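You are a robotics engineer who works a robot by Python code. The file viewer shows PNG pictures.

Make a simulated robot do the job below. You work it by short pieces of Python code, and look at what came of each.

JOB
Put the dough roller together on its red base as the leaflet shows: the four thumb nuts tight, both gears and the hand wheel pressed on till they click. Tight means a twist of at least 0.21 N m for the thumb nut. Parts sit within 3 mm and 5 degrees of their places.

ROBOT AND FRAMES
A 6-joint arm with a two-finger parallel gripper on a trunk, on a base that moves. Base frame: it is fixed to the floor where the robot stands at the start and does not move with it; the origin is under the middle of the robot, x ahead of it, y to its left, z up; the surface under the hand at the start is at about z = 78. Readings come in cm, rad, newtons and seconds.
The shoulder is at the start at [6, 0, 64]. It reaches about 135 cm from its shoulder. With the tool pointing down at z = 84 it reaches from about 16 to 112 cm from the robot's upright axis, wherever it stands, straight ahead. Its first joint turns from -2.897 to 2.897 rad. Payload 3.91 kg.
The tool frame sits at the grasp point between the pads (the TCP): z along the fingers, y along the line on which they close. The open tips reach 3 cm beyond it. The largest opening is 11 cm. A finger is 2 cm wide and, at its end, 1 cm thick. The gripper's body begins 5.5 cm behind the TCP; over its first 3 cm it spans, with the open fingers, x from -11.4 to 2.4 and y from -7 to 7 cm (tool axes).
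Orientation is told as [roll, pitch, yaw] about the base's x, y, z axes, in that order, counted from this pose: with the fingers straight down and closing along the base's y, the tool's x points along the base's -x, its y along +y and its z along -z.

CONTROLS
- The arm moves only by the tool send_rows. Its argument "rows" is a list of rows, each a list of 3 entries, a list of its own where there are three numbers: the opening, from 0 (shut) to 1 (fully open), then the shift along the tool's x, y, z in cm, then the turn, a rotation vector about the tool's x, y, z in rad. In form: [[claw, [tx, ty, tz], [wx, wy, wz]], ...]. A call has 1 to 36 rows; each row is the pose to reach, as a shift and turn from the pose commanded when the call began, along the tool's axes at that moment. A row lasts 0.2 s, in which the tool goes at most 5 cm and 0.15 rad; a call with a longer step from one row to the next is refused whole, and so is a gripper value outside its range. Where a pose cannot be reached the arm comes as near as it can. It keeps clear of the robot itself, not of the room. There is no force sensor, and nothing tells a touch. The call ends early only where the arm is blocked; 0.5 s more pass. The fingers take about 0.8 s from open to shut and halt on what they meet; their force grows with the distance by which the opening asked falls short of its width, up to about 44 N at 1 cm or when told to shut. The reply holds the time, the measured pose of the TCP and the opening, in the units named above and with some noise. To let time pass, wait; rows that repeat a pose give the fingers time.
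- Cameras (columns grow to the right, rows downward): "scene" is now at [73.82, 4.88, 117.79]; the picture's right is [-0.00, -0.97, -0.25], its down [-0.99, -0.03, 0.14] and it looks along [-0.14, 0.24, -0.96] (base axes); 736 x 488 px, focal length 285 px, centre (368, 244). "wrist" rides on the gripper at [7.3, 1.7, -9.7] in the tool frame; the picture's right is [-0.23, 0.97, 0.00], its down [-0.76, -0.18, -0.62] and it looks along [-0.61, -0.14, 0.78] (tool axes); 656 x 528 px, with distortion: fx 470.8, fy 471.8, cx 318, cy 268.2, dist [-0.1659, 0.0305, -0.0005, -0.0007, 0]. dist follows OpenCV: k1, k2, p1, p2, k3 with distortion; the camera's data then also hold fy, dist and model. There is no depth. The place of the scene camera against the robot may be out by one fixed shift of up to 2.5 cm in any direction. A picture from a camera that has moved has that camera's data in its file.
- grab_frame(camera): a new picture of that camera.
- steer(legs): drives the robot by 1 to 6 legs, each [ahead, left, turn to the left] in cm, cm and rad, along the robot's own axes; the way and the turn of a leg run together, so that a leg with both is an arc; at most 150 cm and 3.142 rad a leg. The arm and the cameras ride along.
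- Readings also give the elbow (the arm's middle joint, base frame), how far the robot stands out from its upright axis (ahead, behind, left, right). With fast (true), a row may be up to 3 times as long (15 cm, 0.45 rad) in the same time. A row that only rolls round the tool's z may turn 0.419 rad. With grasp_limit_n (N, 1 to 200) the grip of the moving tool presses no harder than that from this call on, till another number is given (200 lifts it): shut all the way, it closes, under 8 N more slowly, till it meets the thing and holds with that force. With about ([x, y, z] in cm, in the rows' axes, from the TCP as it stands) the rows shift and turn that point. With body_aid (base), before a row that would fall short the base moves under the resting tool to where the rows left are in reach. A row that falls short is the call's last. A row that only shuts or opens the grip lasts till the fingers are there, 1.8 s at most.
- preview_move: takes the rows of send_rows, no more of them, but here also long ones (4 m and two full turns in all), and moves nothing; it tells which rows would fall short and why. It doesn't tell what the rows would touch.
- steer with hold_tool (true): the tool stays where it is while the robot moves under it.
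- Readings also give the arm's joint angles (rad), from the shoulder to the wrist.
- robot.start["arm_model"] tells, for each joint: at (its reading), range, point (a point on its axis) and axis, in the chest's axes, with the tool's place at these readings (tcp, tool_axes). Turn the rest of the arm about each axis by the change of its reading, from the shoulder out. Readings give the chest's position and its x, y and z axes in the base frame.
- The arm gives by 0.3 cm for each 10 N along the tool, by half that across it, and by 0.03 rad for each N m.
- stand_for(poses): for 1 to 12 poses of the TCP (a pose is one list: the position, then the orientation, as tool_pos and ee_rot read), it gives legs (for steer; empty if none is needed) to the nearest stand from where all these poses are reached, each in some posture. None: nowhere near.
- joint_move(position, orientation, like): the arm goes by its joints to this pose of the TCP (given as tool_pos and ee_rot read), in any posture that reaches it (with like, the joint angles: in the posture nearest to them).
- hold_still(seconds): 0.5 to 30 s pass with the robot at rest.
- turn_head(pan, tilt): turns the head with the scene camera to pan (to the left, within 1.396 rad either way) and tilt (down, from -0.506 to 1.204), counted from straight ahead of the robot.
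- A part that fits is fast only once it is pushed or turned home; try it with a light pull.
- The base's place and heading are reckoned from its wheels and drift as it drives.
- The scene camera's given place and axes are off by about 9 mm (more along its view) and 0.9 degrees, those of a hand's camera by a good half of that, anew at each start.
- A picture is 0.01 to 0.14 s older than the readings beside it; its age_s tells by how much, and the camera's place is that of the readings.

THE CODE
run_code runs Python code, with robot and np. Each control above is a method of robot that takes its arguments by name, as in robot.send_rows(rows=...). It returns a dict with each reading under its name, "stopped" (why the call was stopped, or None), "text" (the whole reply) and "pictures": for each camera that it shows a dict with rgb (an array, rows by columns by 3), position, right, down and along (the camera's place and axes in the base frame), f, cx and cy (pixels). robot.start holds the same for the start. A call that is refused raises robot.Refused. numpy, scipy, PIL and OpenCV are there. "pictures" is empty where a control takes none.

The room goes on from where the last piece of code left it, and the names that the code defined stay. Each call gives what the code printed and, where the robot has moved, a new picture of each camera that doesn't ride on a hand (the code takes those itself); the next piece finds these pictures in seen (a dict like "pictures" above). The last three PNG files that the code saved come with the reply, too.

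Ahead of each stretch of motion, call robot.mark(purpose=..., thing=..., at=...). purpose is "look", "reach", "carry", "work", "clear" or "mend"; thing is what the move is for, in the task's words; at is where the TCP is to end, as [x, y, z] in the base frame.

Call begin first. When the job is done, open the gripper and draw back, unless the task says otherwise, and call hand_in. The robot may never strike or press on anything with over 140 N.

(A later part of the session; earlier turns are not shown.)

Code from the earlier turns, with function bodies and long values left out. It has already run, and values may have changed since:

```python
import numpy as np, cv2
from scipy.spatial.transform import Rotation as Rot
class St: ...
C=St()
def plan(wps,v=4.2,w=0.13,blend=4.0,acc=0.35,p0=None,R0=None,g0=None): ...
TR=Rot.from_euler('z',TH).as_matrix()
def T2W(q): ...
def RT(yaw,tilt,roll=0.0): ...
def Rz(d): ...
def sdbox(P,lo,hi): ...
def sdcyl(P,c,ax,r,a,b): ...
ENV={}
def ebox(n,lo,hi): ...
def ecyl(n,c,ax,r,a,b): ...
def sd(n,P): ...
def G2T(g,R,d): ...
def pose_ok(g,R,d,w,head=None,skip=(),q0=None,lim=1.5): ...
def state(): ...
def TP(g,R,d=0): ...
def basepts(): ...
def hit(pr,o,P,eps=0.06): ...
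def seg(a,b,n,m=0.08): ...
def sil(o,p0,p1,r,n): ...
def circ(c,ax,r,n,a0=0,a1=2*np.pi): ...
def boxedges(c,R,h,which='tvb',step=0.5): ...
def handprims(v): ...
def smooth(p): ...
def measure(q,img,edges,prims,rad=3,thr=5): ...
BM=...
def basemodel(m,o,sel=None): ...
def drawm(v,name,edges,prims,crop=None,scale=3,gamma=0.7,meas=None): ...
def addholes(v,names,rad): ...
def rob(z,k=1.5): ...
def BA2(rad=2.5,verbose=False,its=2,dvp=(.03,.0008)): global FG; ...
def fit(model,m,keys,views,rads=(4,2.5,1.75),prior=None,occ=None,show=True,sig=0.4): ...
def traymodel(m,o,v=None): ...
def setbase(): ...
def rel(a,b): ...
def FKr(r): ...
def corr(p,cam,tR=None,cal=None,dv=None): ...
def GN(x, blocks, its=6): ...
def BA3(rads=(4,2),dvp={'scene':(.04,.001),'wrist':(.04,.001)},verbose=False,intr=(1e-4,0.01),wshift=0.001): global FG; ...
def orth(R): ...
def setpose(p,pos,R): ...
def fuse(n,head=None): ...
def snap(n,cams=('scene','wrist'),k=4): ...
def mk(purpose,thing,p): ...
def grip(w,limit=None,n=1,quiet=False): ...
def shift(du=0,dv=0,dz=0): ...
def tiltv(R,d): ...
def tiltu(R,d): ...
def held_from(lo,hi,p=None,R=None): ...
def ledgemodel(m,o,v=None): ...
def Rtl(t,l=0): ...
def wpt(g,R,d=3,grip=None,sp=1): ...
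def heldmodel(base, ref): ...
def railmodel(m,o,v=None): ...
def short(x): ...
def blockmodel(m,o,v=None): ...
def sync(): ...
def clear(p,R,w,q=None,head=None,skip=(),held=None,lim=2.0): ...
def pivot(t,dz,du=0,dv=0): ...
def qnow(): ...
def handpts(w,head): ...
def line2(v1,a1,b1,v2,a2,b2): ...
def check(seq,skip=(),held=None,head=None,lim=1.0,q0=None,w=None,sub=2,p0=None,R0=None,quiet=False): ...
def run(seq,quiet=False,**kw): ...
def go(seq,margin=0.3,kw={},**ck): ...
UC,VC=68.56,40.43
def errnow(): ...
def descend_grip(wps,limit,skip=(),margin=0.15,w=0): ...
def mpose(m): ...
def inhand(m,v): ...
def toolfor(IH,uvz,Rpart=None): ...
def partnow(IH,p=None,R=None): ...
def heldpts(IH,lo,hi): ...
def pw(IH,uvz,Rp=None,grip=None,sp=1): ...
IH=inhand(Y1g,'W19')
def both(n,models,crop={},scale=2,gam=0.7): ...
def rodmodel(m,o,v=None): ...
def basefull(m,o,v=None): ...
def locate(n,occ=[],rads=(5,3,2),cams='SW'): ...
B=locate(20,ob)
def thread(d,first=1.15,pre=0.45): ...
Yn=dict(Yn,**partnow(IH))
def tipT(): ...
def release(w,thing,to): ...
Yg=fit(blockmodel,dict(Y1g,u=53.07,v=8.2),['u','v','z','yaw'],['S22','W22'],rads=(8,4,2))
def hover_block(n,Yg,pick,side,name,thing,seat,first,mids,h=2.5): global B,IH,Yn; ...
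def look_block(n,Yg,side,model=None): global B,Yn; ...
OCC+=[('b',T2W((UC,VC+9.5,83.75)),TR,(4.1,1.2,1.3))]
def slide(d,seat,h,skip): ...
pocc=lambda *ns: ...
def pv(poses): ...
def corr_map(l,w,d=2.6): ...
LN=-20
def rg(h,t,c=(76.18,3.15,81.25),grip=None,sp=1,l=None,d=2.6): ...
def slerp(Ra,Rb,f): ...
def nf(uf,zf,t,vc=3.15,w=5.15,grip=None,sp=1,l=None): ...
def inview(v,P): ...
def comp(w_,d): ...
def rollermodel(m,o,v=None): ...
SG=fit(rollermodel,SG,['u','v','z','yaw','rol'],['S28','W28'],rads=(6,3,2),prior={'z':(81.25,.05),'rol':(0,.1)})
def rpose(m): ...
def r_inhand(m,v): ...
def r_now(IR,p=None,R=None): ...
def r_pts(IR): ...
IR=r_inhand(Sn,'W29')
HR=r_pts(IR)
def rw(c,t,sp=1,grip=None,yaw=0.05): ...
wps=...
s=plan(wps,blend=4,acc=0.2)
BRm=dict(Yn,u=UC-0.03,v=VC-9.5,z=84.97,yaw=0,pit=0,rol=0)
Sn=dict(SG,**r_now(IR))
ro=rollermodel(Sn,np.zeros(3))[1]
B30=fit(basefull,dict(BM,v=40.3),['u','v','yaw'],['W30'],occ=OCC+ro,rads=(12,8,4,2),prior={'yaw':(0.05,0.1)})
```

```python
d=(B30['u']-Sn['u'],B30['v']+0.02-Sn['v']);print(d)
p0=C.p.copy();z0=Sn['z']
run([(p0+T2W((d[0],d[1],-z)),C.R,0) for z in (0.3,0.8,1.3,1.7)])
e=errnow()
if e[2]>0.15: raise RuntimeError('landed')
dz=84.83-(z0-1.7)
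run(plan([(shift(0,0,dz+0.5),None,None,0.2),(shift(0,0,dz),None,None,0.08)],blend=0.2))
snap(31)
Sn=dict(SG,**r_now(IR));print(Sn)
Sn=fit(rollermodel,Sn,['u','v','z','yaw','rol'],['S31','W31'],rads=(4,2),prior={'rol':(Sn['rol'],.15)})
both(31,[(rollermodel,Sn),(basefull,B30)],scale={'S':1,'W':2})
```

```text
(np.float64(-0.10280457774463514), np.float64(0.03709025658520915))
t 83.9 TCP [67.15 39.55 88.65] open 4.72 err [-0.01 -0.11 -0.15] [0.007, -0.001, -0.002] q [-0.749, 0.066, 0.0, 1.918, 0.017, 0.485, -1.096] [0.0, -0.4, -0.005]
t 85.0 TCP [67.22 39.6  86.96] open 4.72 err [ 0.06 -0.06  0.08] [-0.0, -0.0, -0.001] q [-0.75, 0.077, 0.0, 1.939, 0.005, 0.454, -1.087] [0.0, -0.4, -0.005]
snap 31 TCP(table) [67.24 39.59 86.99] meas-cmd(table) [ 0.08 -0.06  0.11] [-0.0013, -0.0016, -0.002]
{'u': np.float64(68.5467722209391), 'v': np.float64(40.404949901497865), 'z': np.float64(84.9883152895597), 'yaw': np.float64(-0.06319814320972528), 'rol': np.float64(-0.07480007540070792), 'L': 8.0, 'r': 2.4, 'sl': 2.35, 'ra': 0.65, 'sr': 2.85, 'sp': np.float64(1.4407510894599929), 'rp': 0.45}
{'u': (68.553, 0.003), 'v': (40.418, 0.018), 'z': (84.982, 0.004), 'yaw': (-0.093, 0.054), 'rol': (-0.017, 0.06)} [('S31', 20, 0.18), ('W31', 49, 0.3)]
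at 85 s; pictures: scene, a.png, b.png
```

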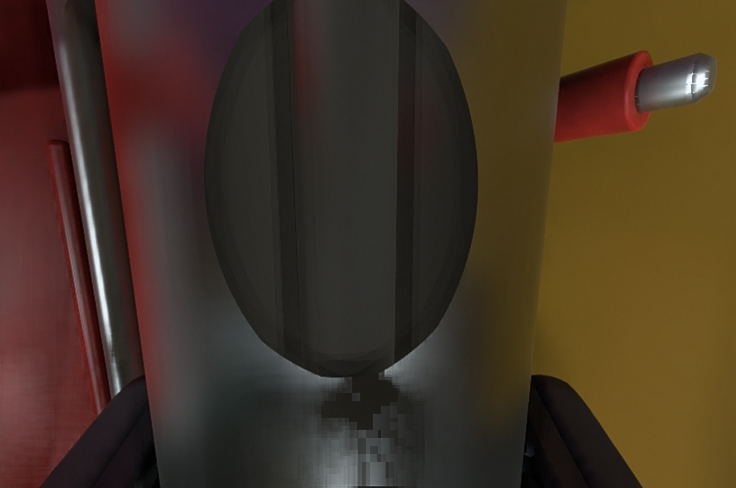

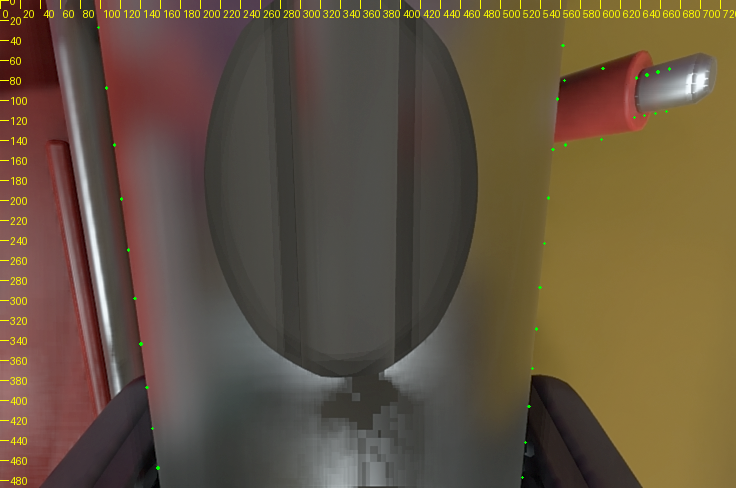

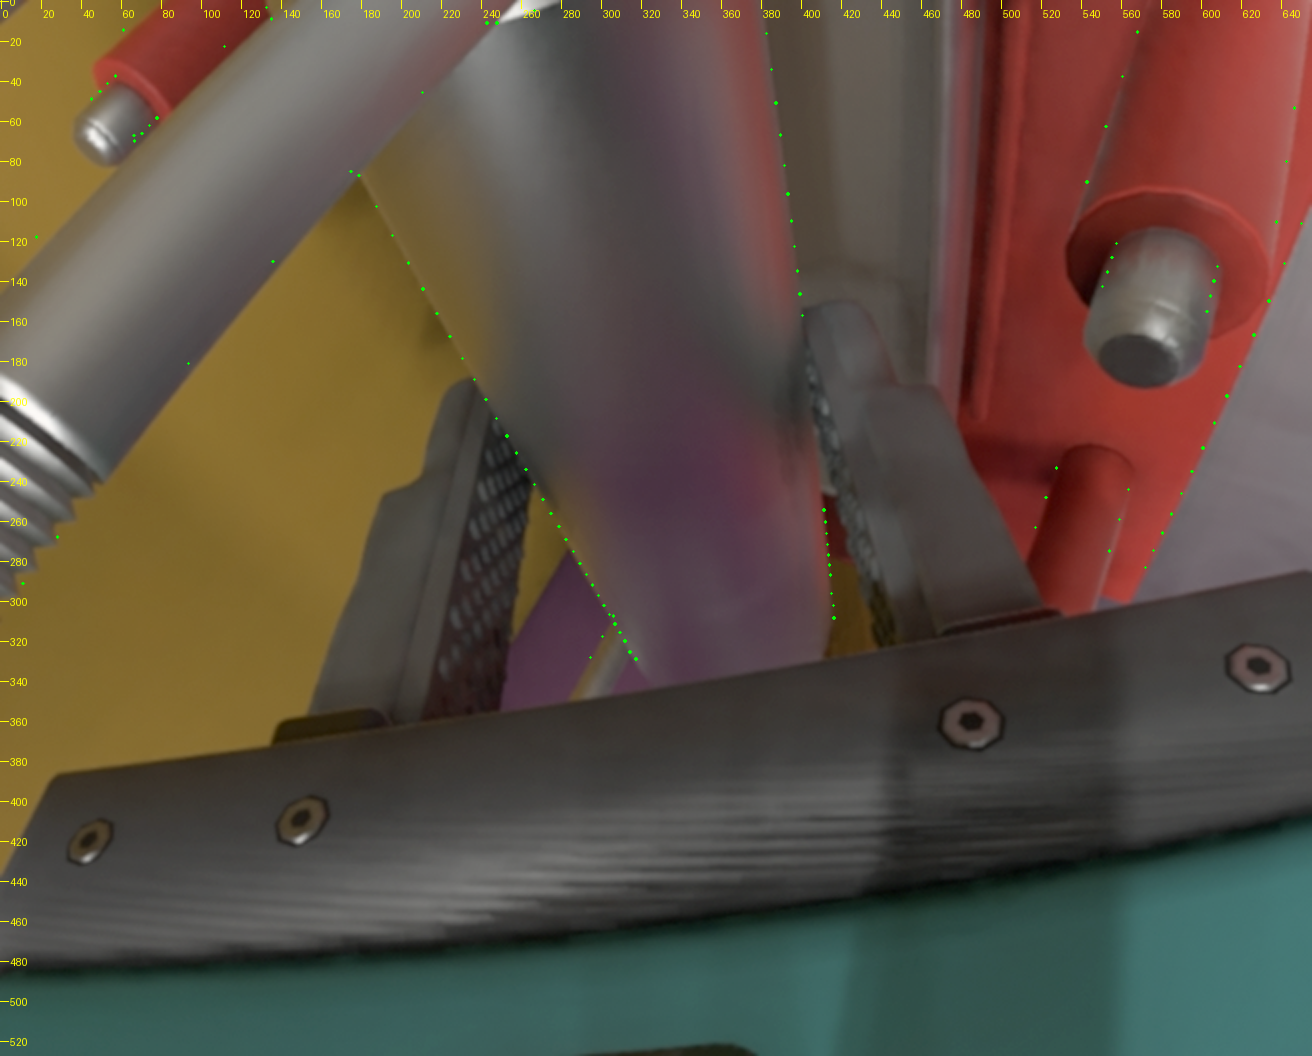

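```python
ecyl('steel',(UC,84.98),1,2.4,VC-8.2,VC+8.2);ecyl('steelax',(UC,84.98),1,.66,VC-12.3,VC+10.4)
ebox('wh2',(68.1,-18.5,78.8),(70.55,-10.4,83.8))
ecyl('black',(77.07,-14.41),2,2.75,78.8,80.25);ecyl('stub',(77.07,-14.41),2,.9,80,82.35)
ecyl('wheel',(74.28,-25.88),2,4.95,78.8,80.55);ecyl('handle',(74.28,-22),2,1.0,80,84.6)
for g in (40,46,52):
    print('wh2 pick',g,short(pose_ok((69.3,-14.4-0.6,81.9),RT(90,g,0),3,3.6,skip=('wh2',),q0=[.1,0,0,1.8,0,1.1,-1.5])))
    print('wh1 pick',g,short(pose_ok((53.06-0.6,3.64,81.9),RT(0,g,0),3,3.6,skip=('wh1',),q0=[-.1,0,0,1.8,0,1.1,0])))
    for s in (1,-1):
        print('   seat',s,short(pose_ok((UC-0.6,VC+9.5*s,88.1),RT(0,g,0),3,3.3,q0=[-.7,0,0,1.8,0,1.1,0.5])))
        print('   top ',s,short(pose_ok((UC-0.6,VC+9.5*s,98),RT(0,g,0),3,2.2,q0=[-.7,0,0,1.8,0,1.1,0.5])))
print(Yg)
```

```text
wh2 pick 40 ([0.27, 0.24, 0.0, 1.79, 0.63, 1.47, -2.19], [('finger-w2', 0.47)])
wh1 pick 40 ([-0.31, -0.41, 0.0, 2.44, -0.23, 0.42, 0.32], [])
   seat 1 ([-0.99, 0.2, 0.0, 1.73, -0.7, 0.83, 1.21], [('finger-steel', 0.38), ('finger-rodNL', 1.23)])
   top  1 ([-0.99, 0.17, 0.0, 1.59, -0.61, 0.96, 1.07], [])
   seat -1 ([-0.76, -0.0, 0.0, 1.97, -0.63, 0.66, 1.0], [('finger-steel', 0.38), ('finger-rodNR', 1.23)])
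   top  -1 ([-0.76, -0.04, 0.0, 1.83, -0.52, 0.82, 0.85], [('head-ledge', 0.34), ('head-sheet0', 0.77)])
wh2 pick 46 ([0.29, 0.27, 0.0, 1.79, 0.7, 1.52, -2.22], [('finger-w2', 0.4), ('rail-handle', 1.48)])
wh1 pick 46 ([-0.32, -0.43, 0.0, 2.49, -0.37, 0.31, 0.46], [])
   seat 1 ([-1.01, 0.19, 0.0, 1.78, -0.87, 0.78, 1.36], [('finger-steel', 0.28), ('finger-rodNL', 1.23)])
   top  1 ([-1.01, 0.15, 0.0, 1.64, -0.75, 0.9, 1.19], [])
   seat -1 ([-0.78, -0.02, 0.0, 2.02, -0.83, 0.6, 1.19], [('finger-steel', 0.28), ('finger-rodNR', 1.23)])
   top  -1 ([-0.78, -0.06, 0.0, 1.88, -0.67, 0.74, 0.98], [('head-ledge', 1.38)])
wh2 pick 52 ([0.31, 0.29, 0.0, 1.8, 0.78, 1.58, -2.26], [('finger-w2', 0.33), ('rail-handle', 0.67), ('finger-handle', 1.19)])
wh1 pick 52 ([-0.33, -0.45, 0.0, 2.53, -0.7, 0.2, 0.79], [])
   seat 1 ([-1.03, 0.18, 0.0, 1.82, -1.05, 0.76, 1.52], [('finger-steel', 0.18), ('finger-rodNL', 1.23)])
   top  1 ([-1.03, 0.14, 0.0, 1.69, -0.91, 0.86, 1.32], [])
   seat -1 ([-0.79, -0.02, 0.0, 2.07, -1.06, 0.56, 1.41], [('finger-steel', 0.18), ('finger-rodNR', 1.23)])
   top  -1 ([-0.79, -0.07, 0.0, 1.93, -0.85, 0.67, 1.15], [])
{'u': np.float64(52.94612297678772), 'v': np.float64(8.268127273440863), 'z': np.float64(81.29671509689132), 'yaw': np.float64(-0.2796807506135082), 'a': np.float64(3.9595524275633096), 'b': np.float64(1.083307336231785), 'h': np.float64(2.4513924649821215), 'r': np.float64(0.4742162960127938), 'pit': 0, 'rol': 0}
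at 85 s; pictures: none, as the robot has not moved
```

```python
t=tipT();zt=TR.T@C.R[:,2]
R2=RT(90,42,0)
release(5.8,'steel roller',C.p-C.R[:,2]*5)
wps=[wpt(t-zt*3.5+[0,0,0.2],C.R,sp=.5),wpt(t-zt*6+[-3,0,4],C.R),wpt((60,24,94),slerp(C.R,R2,.3),grip=4.5/11),wpt((68,-13,90),R2,grip=3.5/11),wpt((69.3,-15.6,85.2),R2,sp=.6)]
s=plan(wps,blend=4)
m=check(s,lim=1.5)
snap(32);both(32,[(rollermodel,Sn),(basefull,B30)],scale={'S':1,'W':1})
```

```text
t 86.3 TCP [67.22 39.55 86.73] open 5.84 err [ 0.06 -0.1  -0.15] [-0.002, -0.0, 0.002] q [-0.75, 0.08, 0.0, 1.941, 0.005, 0.452, -1.087] [0.0, -0.4, -0.005]
21 rows; q end [ 0.28  0.24  0.    1.75  0.65  1.54 -2.17] margins [2.1  1.29 0.55 2.18 0.45 0.83] min|q5| 0.46 max dq 0.15 
  near: ['finger-steel 0.37@0', 'finger-rodNR 0.86@5', 'finger-wh2 0.87@20', 'finger-tray 1.20@0']
snap 32 TCP(table) [67.25 39.58 86.76] meas-cmd(table) [ 0.1  -0.07 -0.12] [-0.0019, -0.001, -0.0007]
at 86 s; pictures: scene, a.png, b.png
```

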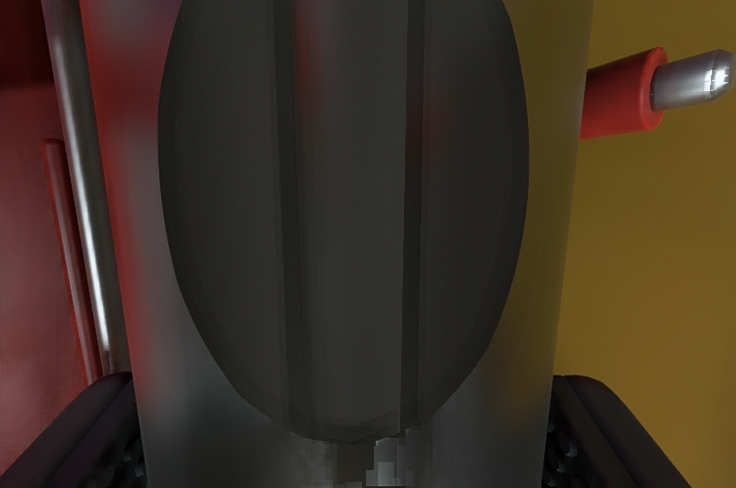

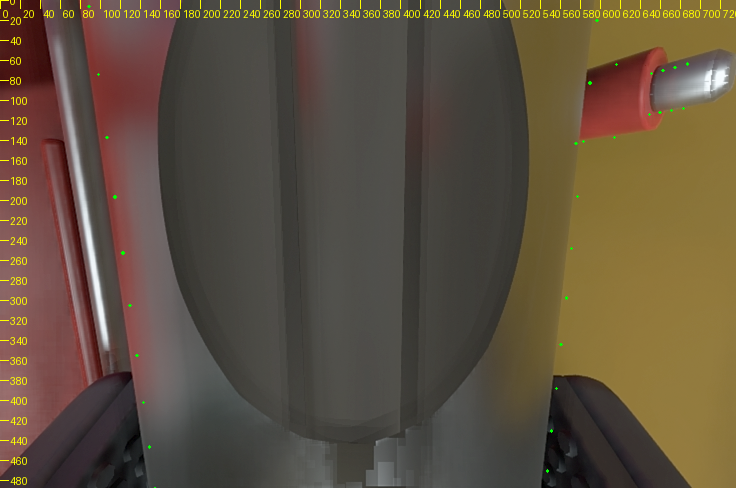

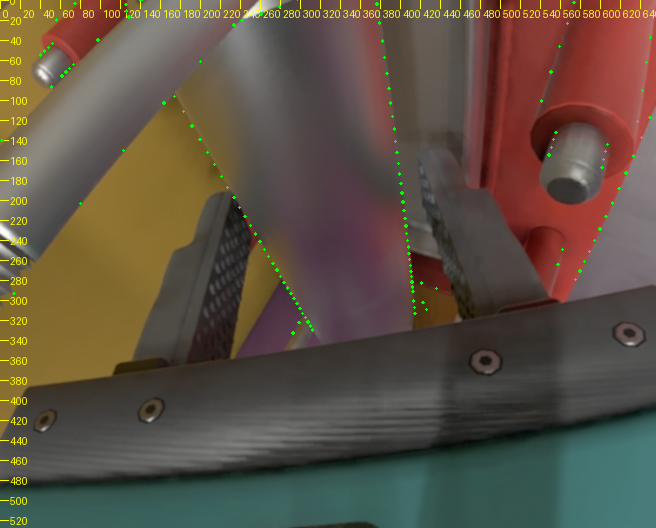

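```python
wps=[wpt(t-zt*3.5+[0,0,0.2],C.R,sp=.5),wpt(t-zt*6+[-3.5,0,4],C.R),wpt((59,24,94),slerp(C.R,R2,.3),grip=4.5/11),wpt((68,-13,90),R2,grip=3.5/11),wpt((69.3,-15.6,85.2),R2,sp=.6)]
s=plan(wps,blend=4)
mk('reach','white block',wpt((69.3,-15.2,82.2),R2)[0])
go(s,0.3,lim=1.5)
snap(33)
W2=dict(Yg,u=69.32,v=-14.42,z=83.8,yaw=87.8,h=5.0,a=3.98,b=1.09)
both(33,[(blockmodel,W2)],scale=2)
```

```text
21 rows; q end [ 0.28  0.24  0.    1.75  0.65  1.54 -2.17] margins [2.1  1.28 0.54 2.18 0.45 0.83] min|q5| 0.46 max dq 0.15 
  near: ['finger-steel 0.37@0', 'finger-wh2 0.87@20', 'finger-tray 1.21@0', 'finger-rodNR 1.39@5']
t 91.6 TCP [ 69.22 -17.78  87.37] open 3.51 err [-0.08 -0.17 -0.06] [-0.0, 0.001, -0.004] q [0.283, 0.229, 0.0, 1.758, 0.649, 1.532, -2.171] [0.0, -0.4, -0.005]
snap 33 TCP(table) [ 69.27 -17.79  87.3 ] meas-cmd(table) [-0.03 -0.18 -0.13] [-0.0002, 0.0004, -0.0044]
at 92 s; pictures: scene, a.png, b.png
```

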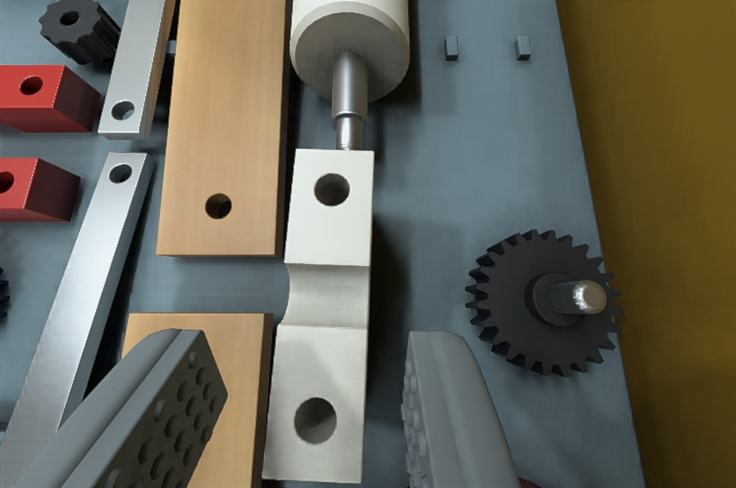

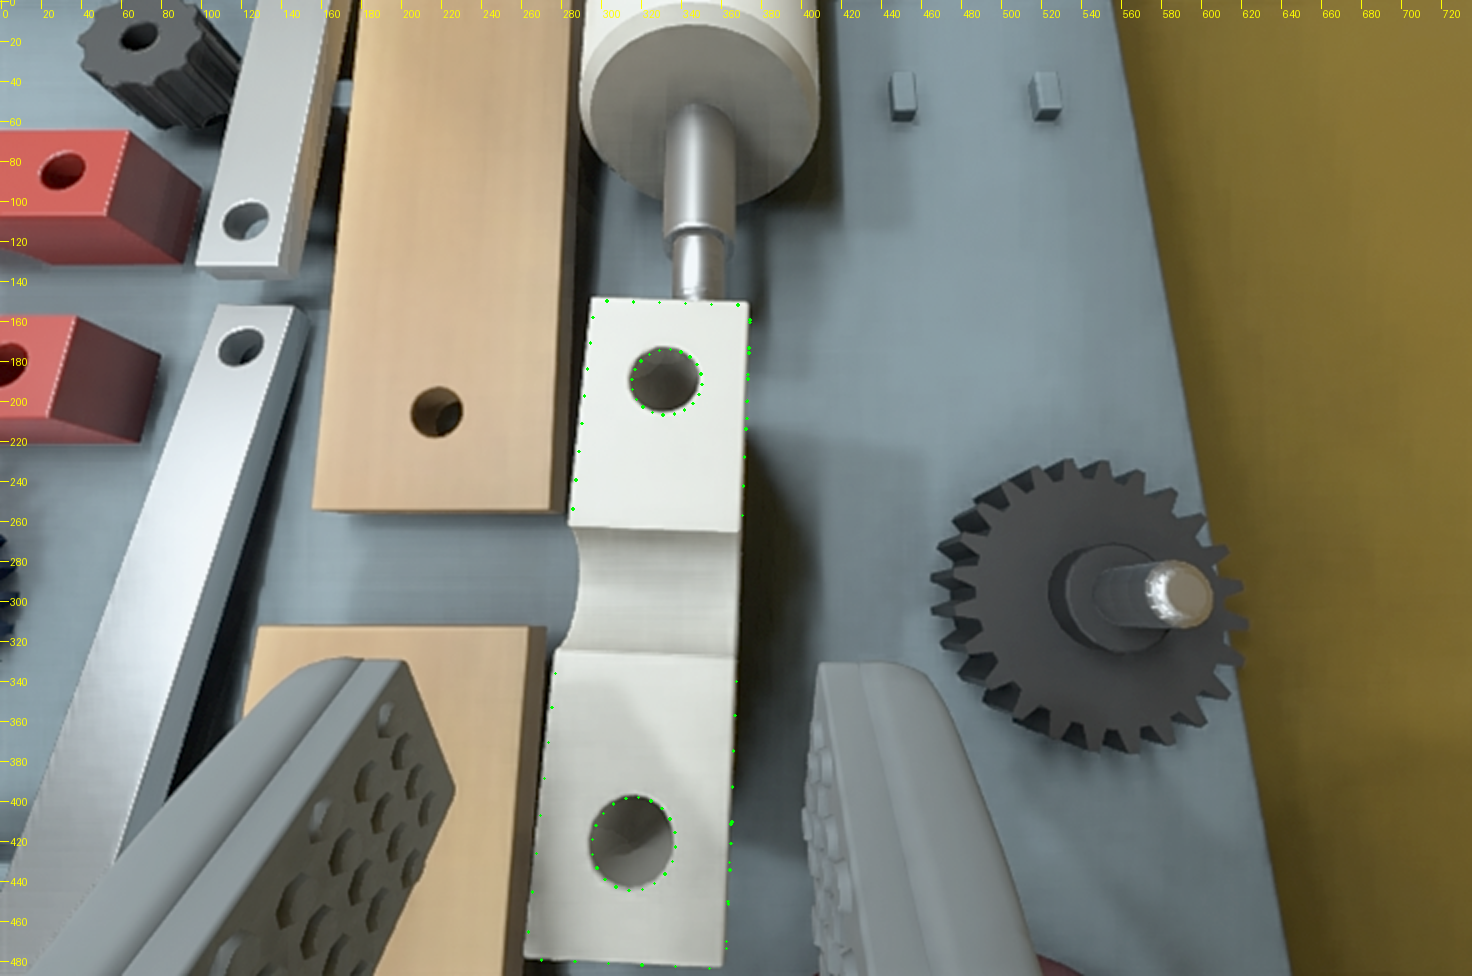

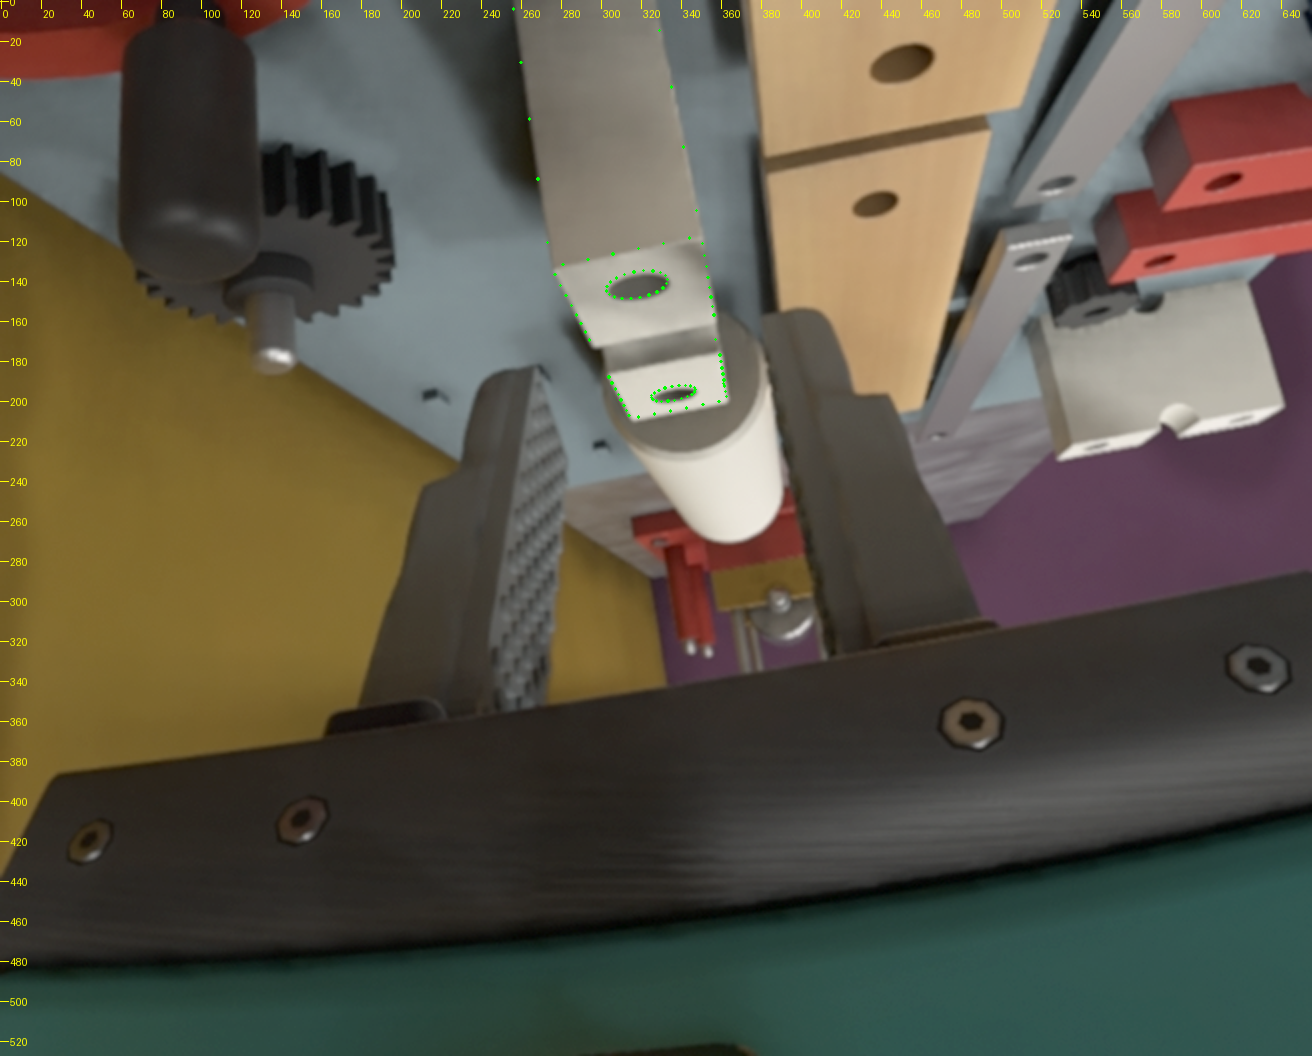

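```python
W2=fit(blockmodel,W2,['u','v','z','yaw','a','b','r'],['S33','W33'])
def blockgrip(m,g,front=0.8,below=1.7,sp=.4,cor=(0,0,0),grip=None):
    a=np.radians(m['yaw']);return wpt(np.array((m['u']-front*np.cos(a),m['v']-front*np.sin(a),m['z']-below))+cor,RT(m['yaw'],g,0),sp=sp,grip=grip)
descend_grip([blockgrip(W2,42,cor=(0.02,0.12,0.05))],25,skip=(),margin=0.25)
snap(34)
Wg=fit(blockmodel,W2,['u','v','z','yaw'],['S34','W34'],rads=(8,4,2))
both(34,[(blockmodel,Wg)],scale=1)
```

```text
{'u': (69.291, 0.003), 'v': (-14.388, 0.004), 'z': (83.832, 0.005), 'yaw': (87.874, 0.052), 'a': (3.982, 0.006), 'b': (1.091, 0.003), 'r': (0.473, 0.003)} [('S33', 94, 0.17), ('W33', 95, 0.34)]
3 rows; q end [ 0.28  0.24  0.    1.8   0.67  1.47 -2.17] margins [2.58 1.7  0.77 2.2  0.48 0.83] min|q5| 1.47 max dq 0.03 
  near: ['finger-wh2 0.40@2', 'finger-w2 0.73@2']
t 92.7 TCP [ 69.19 -17.11  84.33] open 3.51 err [-0.02 -0.04 -0.08] [0.004, 0.002, 0.002] q [0.278, 0.236, 0.0, 1.806, 0.667, 1.47, -2.176] [0.0, -0.4, -0.005]
t 93.9 TCP [ 69.21 -17.07  84.29] open 2.18 err [-0.    0.   -0.12] [0.003, -0.003, 0.002] q [0.278, 0.236, 0.0, 1.808, 0.67, 1.466, -2.182] [0.0, -0.4, -0.005]
snap 34 TCP(table) [ 69.25 -17.07  84.27] meas-cmd(table) [ 0.04  0.01 -0.15] [0.0031, -0.0035, 0.002]
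{'u': (69.339, 0.004), 'v': (-14.419, 0.006), 'z': (83.805, 0.005), 'yaw': (88.053, 0.08)} [('S34', 47, 0.35), ('W34', 68, 0.29)]
at 94 s; pictures: scene, a.png, b.png
```

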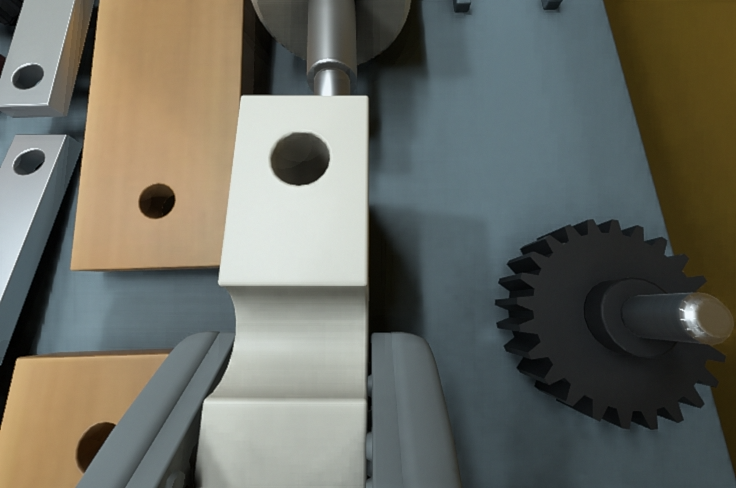

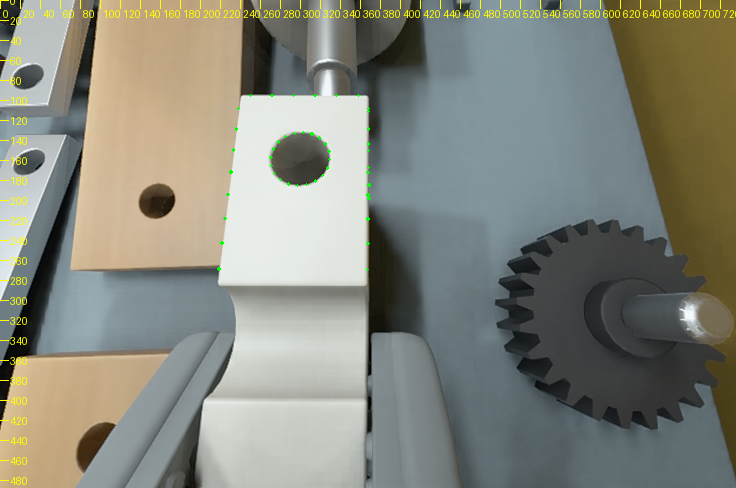

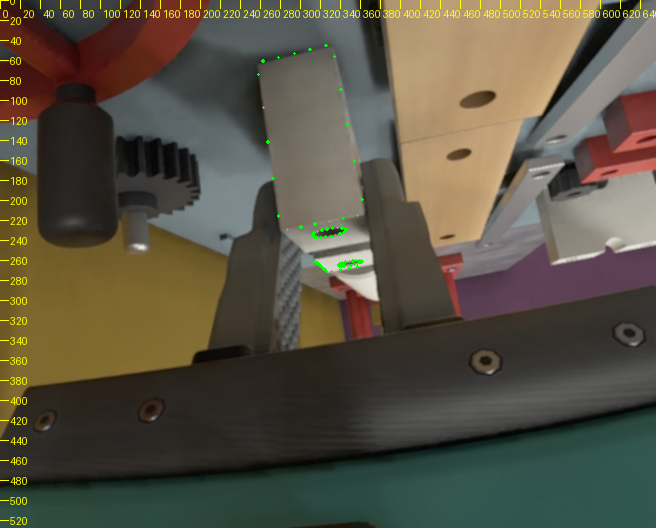

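```python
def hover2(n,Yg,pick,side,name,thing,seat,wps_f,h):
    global IH
    IH=inhand(Yg,pick);HB=heldpts(IH,(-4,-1.1,-h),(4,1.1,0));ENV.pop(name,None)
    tgt=(UC-0.04,VC+side*9.5+0.04,94.24+h+0.55)
    mk('carry',thing,toolfor(IH,(UC,VC+side*9.5,seat+h))[0])
    go(plan(wps_f(IH)+[pw(IH,tgt,sp=.6)],blend=5),0.3,held=HB,w=2.2,lim=1.5,skip=(('held','mat'),))
    return look_block(n,Yg,side)
Ry=lambda a:TR@Rz(a)
OCC.append(('c',T2W((UC,VC-8.2,84.98)),T2W((UC,VC+8.2,84.98)),2.45));OCC.append(('c',T2W((UC,VC-12.3,84.98)),T2W((UC,VC+10.4,84.98)),.7))
d=hover2(35,Wg,'S34',1,'wh2','white block',84.98,lambda IH:[pw(IH,(69.2,-14.5,88),Ry(88),sp=.7),pw(IH,(64.5,-8,95),Ry(72)),pw(IH,(63,25,101),Ry(20)),pw(IH,(66.5,46,101.3),Ry(0))],5.0)
```

```text
22 rows; q end [-1.    0.16  0.    1.6  -0.66  0.95  1.11] margins [1.87 1.23 0.53 2.09 0.5  0.83] min|q5| 0.63 max dq 0.36 
  near: ['held-rodNL 0.49@21', 'held-rodFL 0.49@21', 'held-w2 1.22@0', 'held-whiteax 1.23@1', 'finger-w2 1.32@0', 'held-table 1.43@0']
t 99.6 TCP [ 65.91  49.99 100.16] open 2.18 err [ 0.04  0.01 -0.09] [0.003, -0.001, 0.0] q [-1.002, 0.159, 0.0, 1.607, -0.667, 0.942, 1.121] [0.0, -0.4, -0.005]
snap 35 TCP(table) [ 65.9   49.95 100.17] meas-cmd(table) [ 0.03 -0.02 -0.08] [0.0019, -0.0001, -0.0003]
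{'u': (68.529, 0.005), 'v': (49.953, 0.004), 'z': (99.688, 0.005), 'yaw': (0.136, 0.078), 'pit': (0.167, 0.078), 'rol': (0.003, 0.153)} [('S35', 42, 0.36), ('W35', 62, 0.27)]
{'u': (68.527, 0.015), 'v': (40.432, 0.008), 'yaw': (0.078, 0.087)} [('S35', 94, 0.28), ('W35', 43, 0.49)]
offset [-0.   -0.02] yaw -0.06
at 100 s; pictures: scene, a.png, b.png
```

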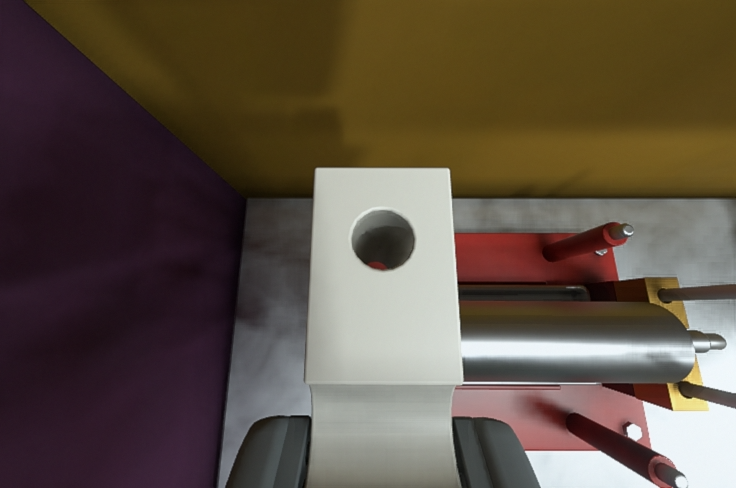

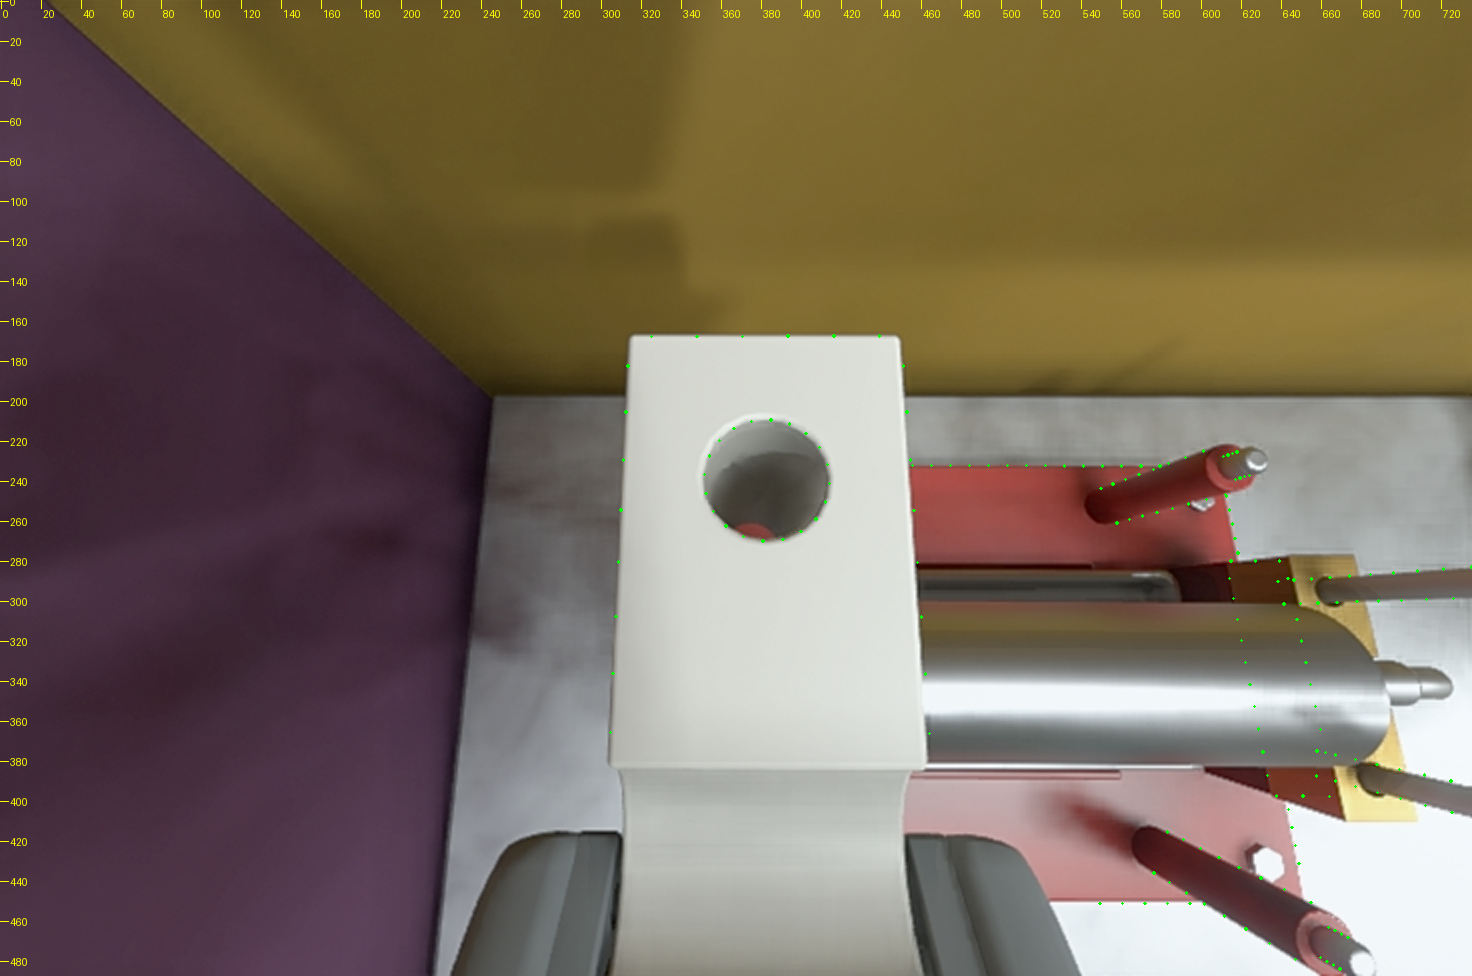

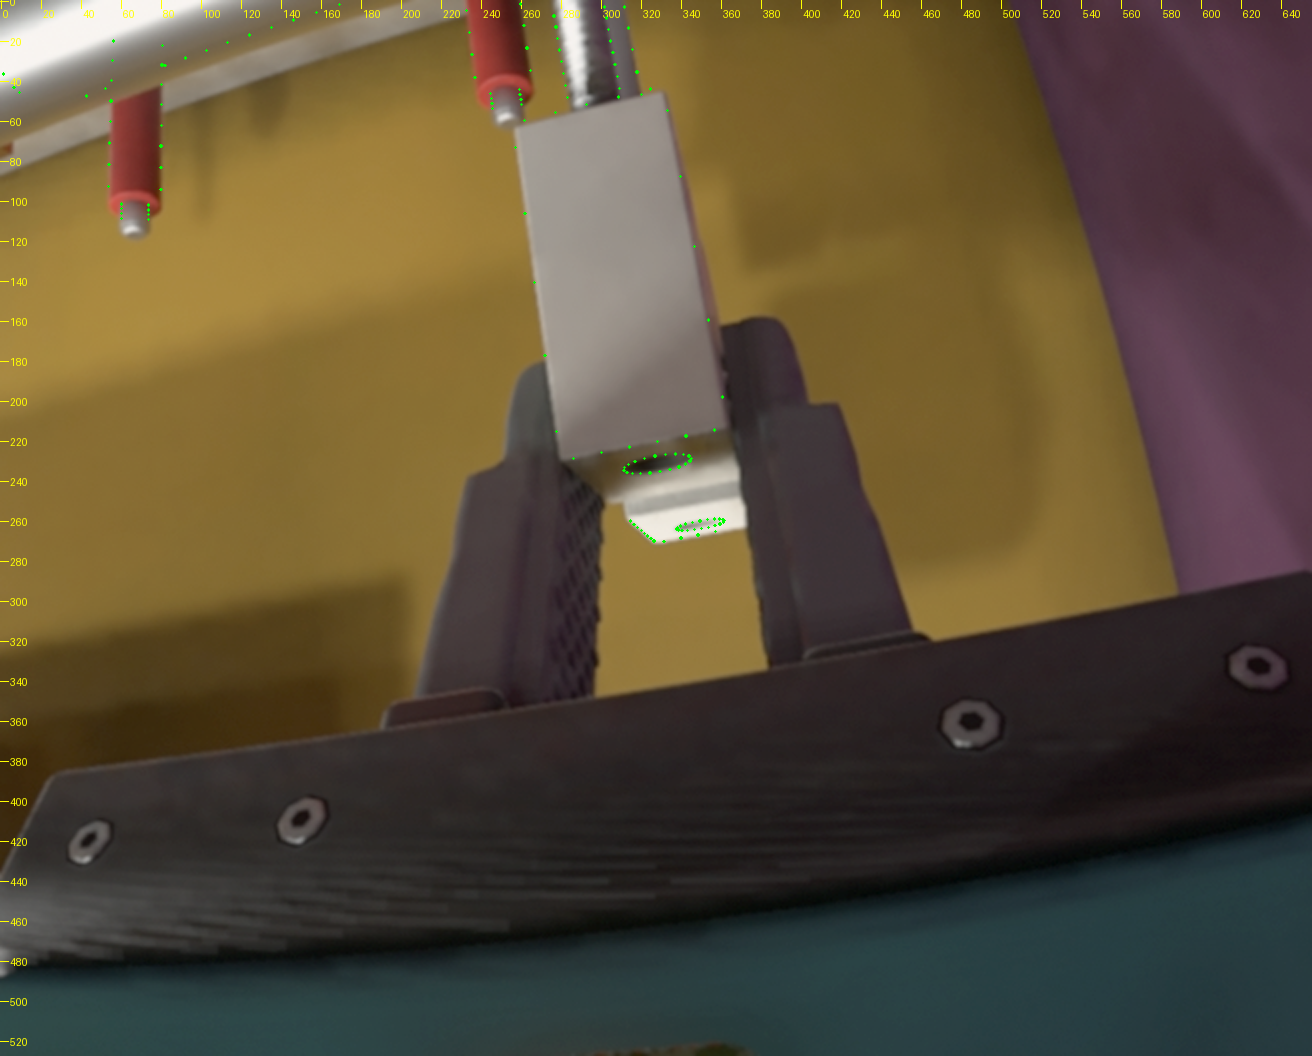

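```python
slide(d,84.98,5.0,())
snap(36)
Yn=dict(Wg,**partnow(IH));Yn=fit(blockmodel,Yn,['u','v','z','yaw','pit'],['S36','W36'],rads=(4,2))
both(36,[(blockmodel,Yn)],scale=1)
```

```text
t 100.9 TCP [66.01 49.72 99.06] open 2.18 err [ 0.15 -0.24 -0.04] [0.003, -0.001, 0.0] q [-1.0, 0.161, 0.0, 1.627, -0.674, 0.927, 1.133] [0.0, -0.4, -0.005]
6 rows; q end [-1.    0.2   0.    1.74 -0.76  0.81  1.26] margins [1.87 1.63 0.82 2.11 1.08 1.74] min|q5| 0.81 max dq 0.03 
  near: ['finger-steel 0.53@5', 'finger-rodNL 0.66@2']
t 102.5 TCP [65.91 49.79 90.44] open 2.18 err [ 0.04 -0.16 -0.05] [0.003, -0.003, 0.001] q [-1.0, 0.19, 0.0, 1.749, -0.759, 0.81, 1.264] [0.0, -0.4, -0.005]
snap 36 TCP(table) [65.91 49.82 90.47] meas-cmd(table) [ 0.04 -0.13 -0.02] [0.0026, -0.0009, 0.0013]
{'u': (68.51, 0.006), 'v': (49.829, 0.004), 'z': (90.08, 0.008), 'yaw': (0.294, 0.084), 'pit': (0.482, 0.131)} [('S36', 32, 0.42), ('W36', 43, 0.57)]
at 103 s; pictures: scene, a.png, b.png
```

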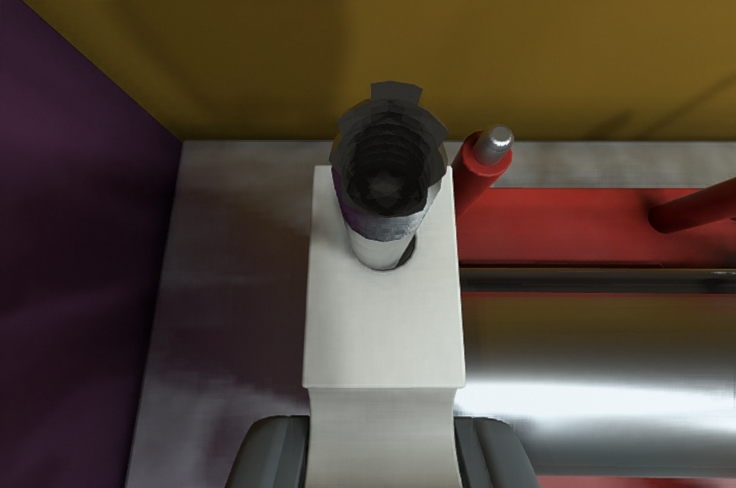

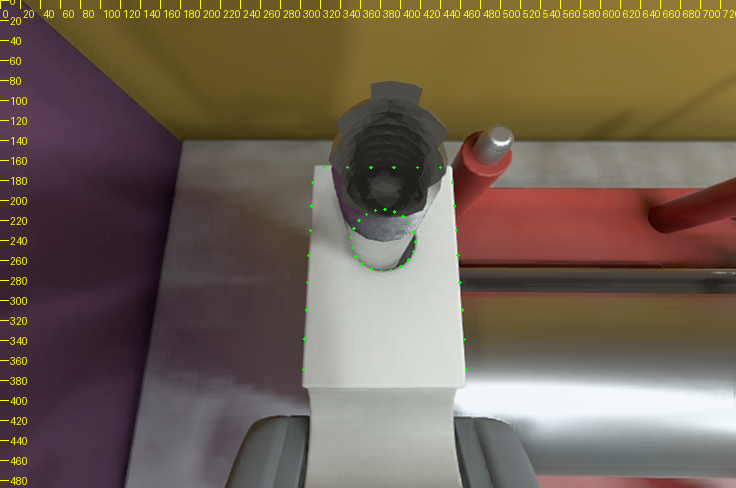

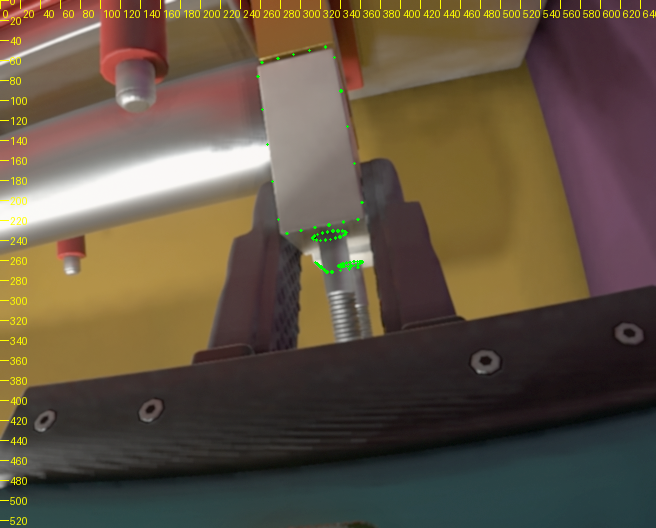

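```python
ebox('whL',(UC-4,VC+8.4,84.9),(UC+4,VC+10.6,90));OCC+=pocc('whL')
t=tipT();Rc=C.R;R1=RT(0,46,0)
release(3.3,'white block',C.p+T2W((-5,0,4)))
wps=[wpt(t+[-2.6,0,2.2],Rc,sp=.6),wpt(t+[-6.5,0,4],Rc),wpt((56,30,92),R1,grip=3.5/11),wpt((51.2,6,89),R1),wpt((51.9,3.64,85.2),R1,sp=.6)]
s=plan(wps,blend=4)
check(s[:6],lim=1.5,quiet=True);print(C.worst)
mk('reach','white block',wpt((52.26,3.64,82.1),R1)[0])
go(s,0.3,lim=1.5)
snap(37)
W1=dict(W2,u=53.06,v=3.64,z=83.8,yaw=0)
W1=fit(blockmodel,W1,['u','v','z','yaw'],['S37','W37'],rads=(8,4,2))
both(37,[(blockmodel,W1)],scale={'S':2,'W':1})
```

```text
t 103.1 TCP [65.93 49.74 90.46] open 3.28 err [ 0.06 -0.21 -0.03] [0.001, -0.001, -0.0] q [-1.0, 0.19, 0.0, 1.749, -0.757, 0.812, 1.26] [0.01, -0.4, -0.005]
{('finger', 'rodNL'): (1.2, 0), ('finger', 'steel'): (1.06, 0), ('finger', 'whL'): (0.53, 0)}
17 rows; q end [-0.32 -0.47  0.    2.44 -0.3   0.38  0.39] margins [1.8  0.98 0.12 2.06 1.12 1.72] min|q5| 0.38 max dq 0.19 
  near: ['finger-whL 0.53@0', 'finger-wh1 0.95@16', 'finger-steel 1.06@0', 'finger-rodNL 1.20@0']
t 107.9 TCP [49.77  3.66 87.25] open 3.48 err [ 0.02  0.02 -0.03] [0.006, 0.002, -0.0] q [-0.326, -0.468, 0.0, 2.447, -0.309, 0.384, 0.405] [0.0, -0.4, -0.005]
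snap 37 TCP(table) [49.75  3.66 87.22] meas-cmd(table) [ 0.    0.02 -0.07] [0.004, 0.0026, -0.0016]
{'u': (53.001, 0.007), 'v': (3.609, 0.003), 'z': (83.811, 0.007), 'yaw': (0.311, 0.071)} [('S37', 51, 0.23), ('W37', 95, 0.42)]
at 108 s; pictures: scene, a.png, b.png
```

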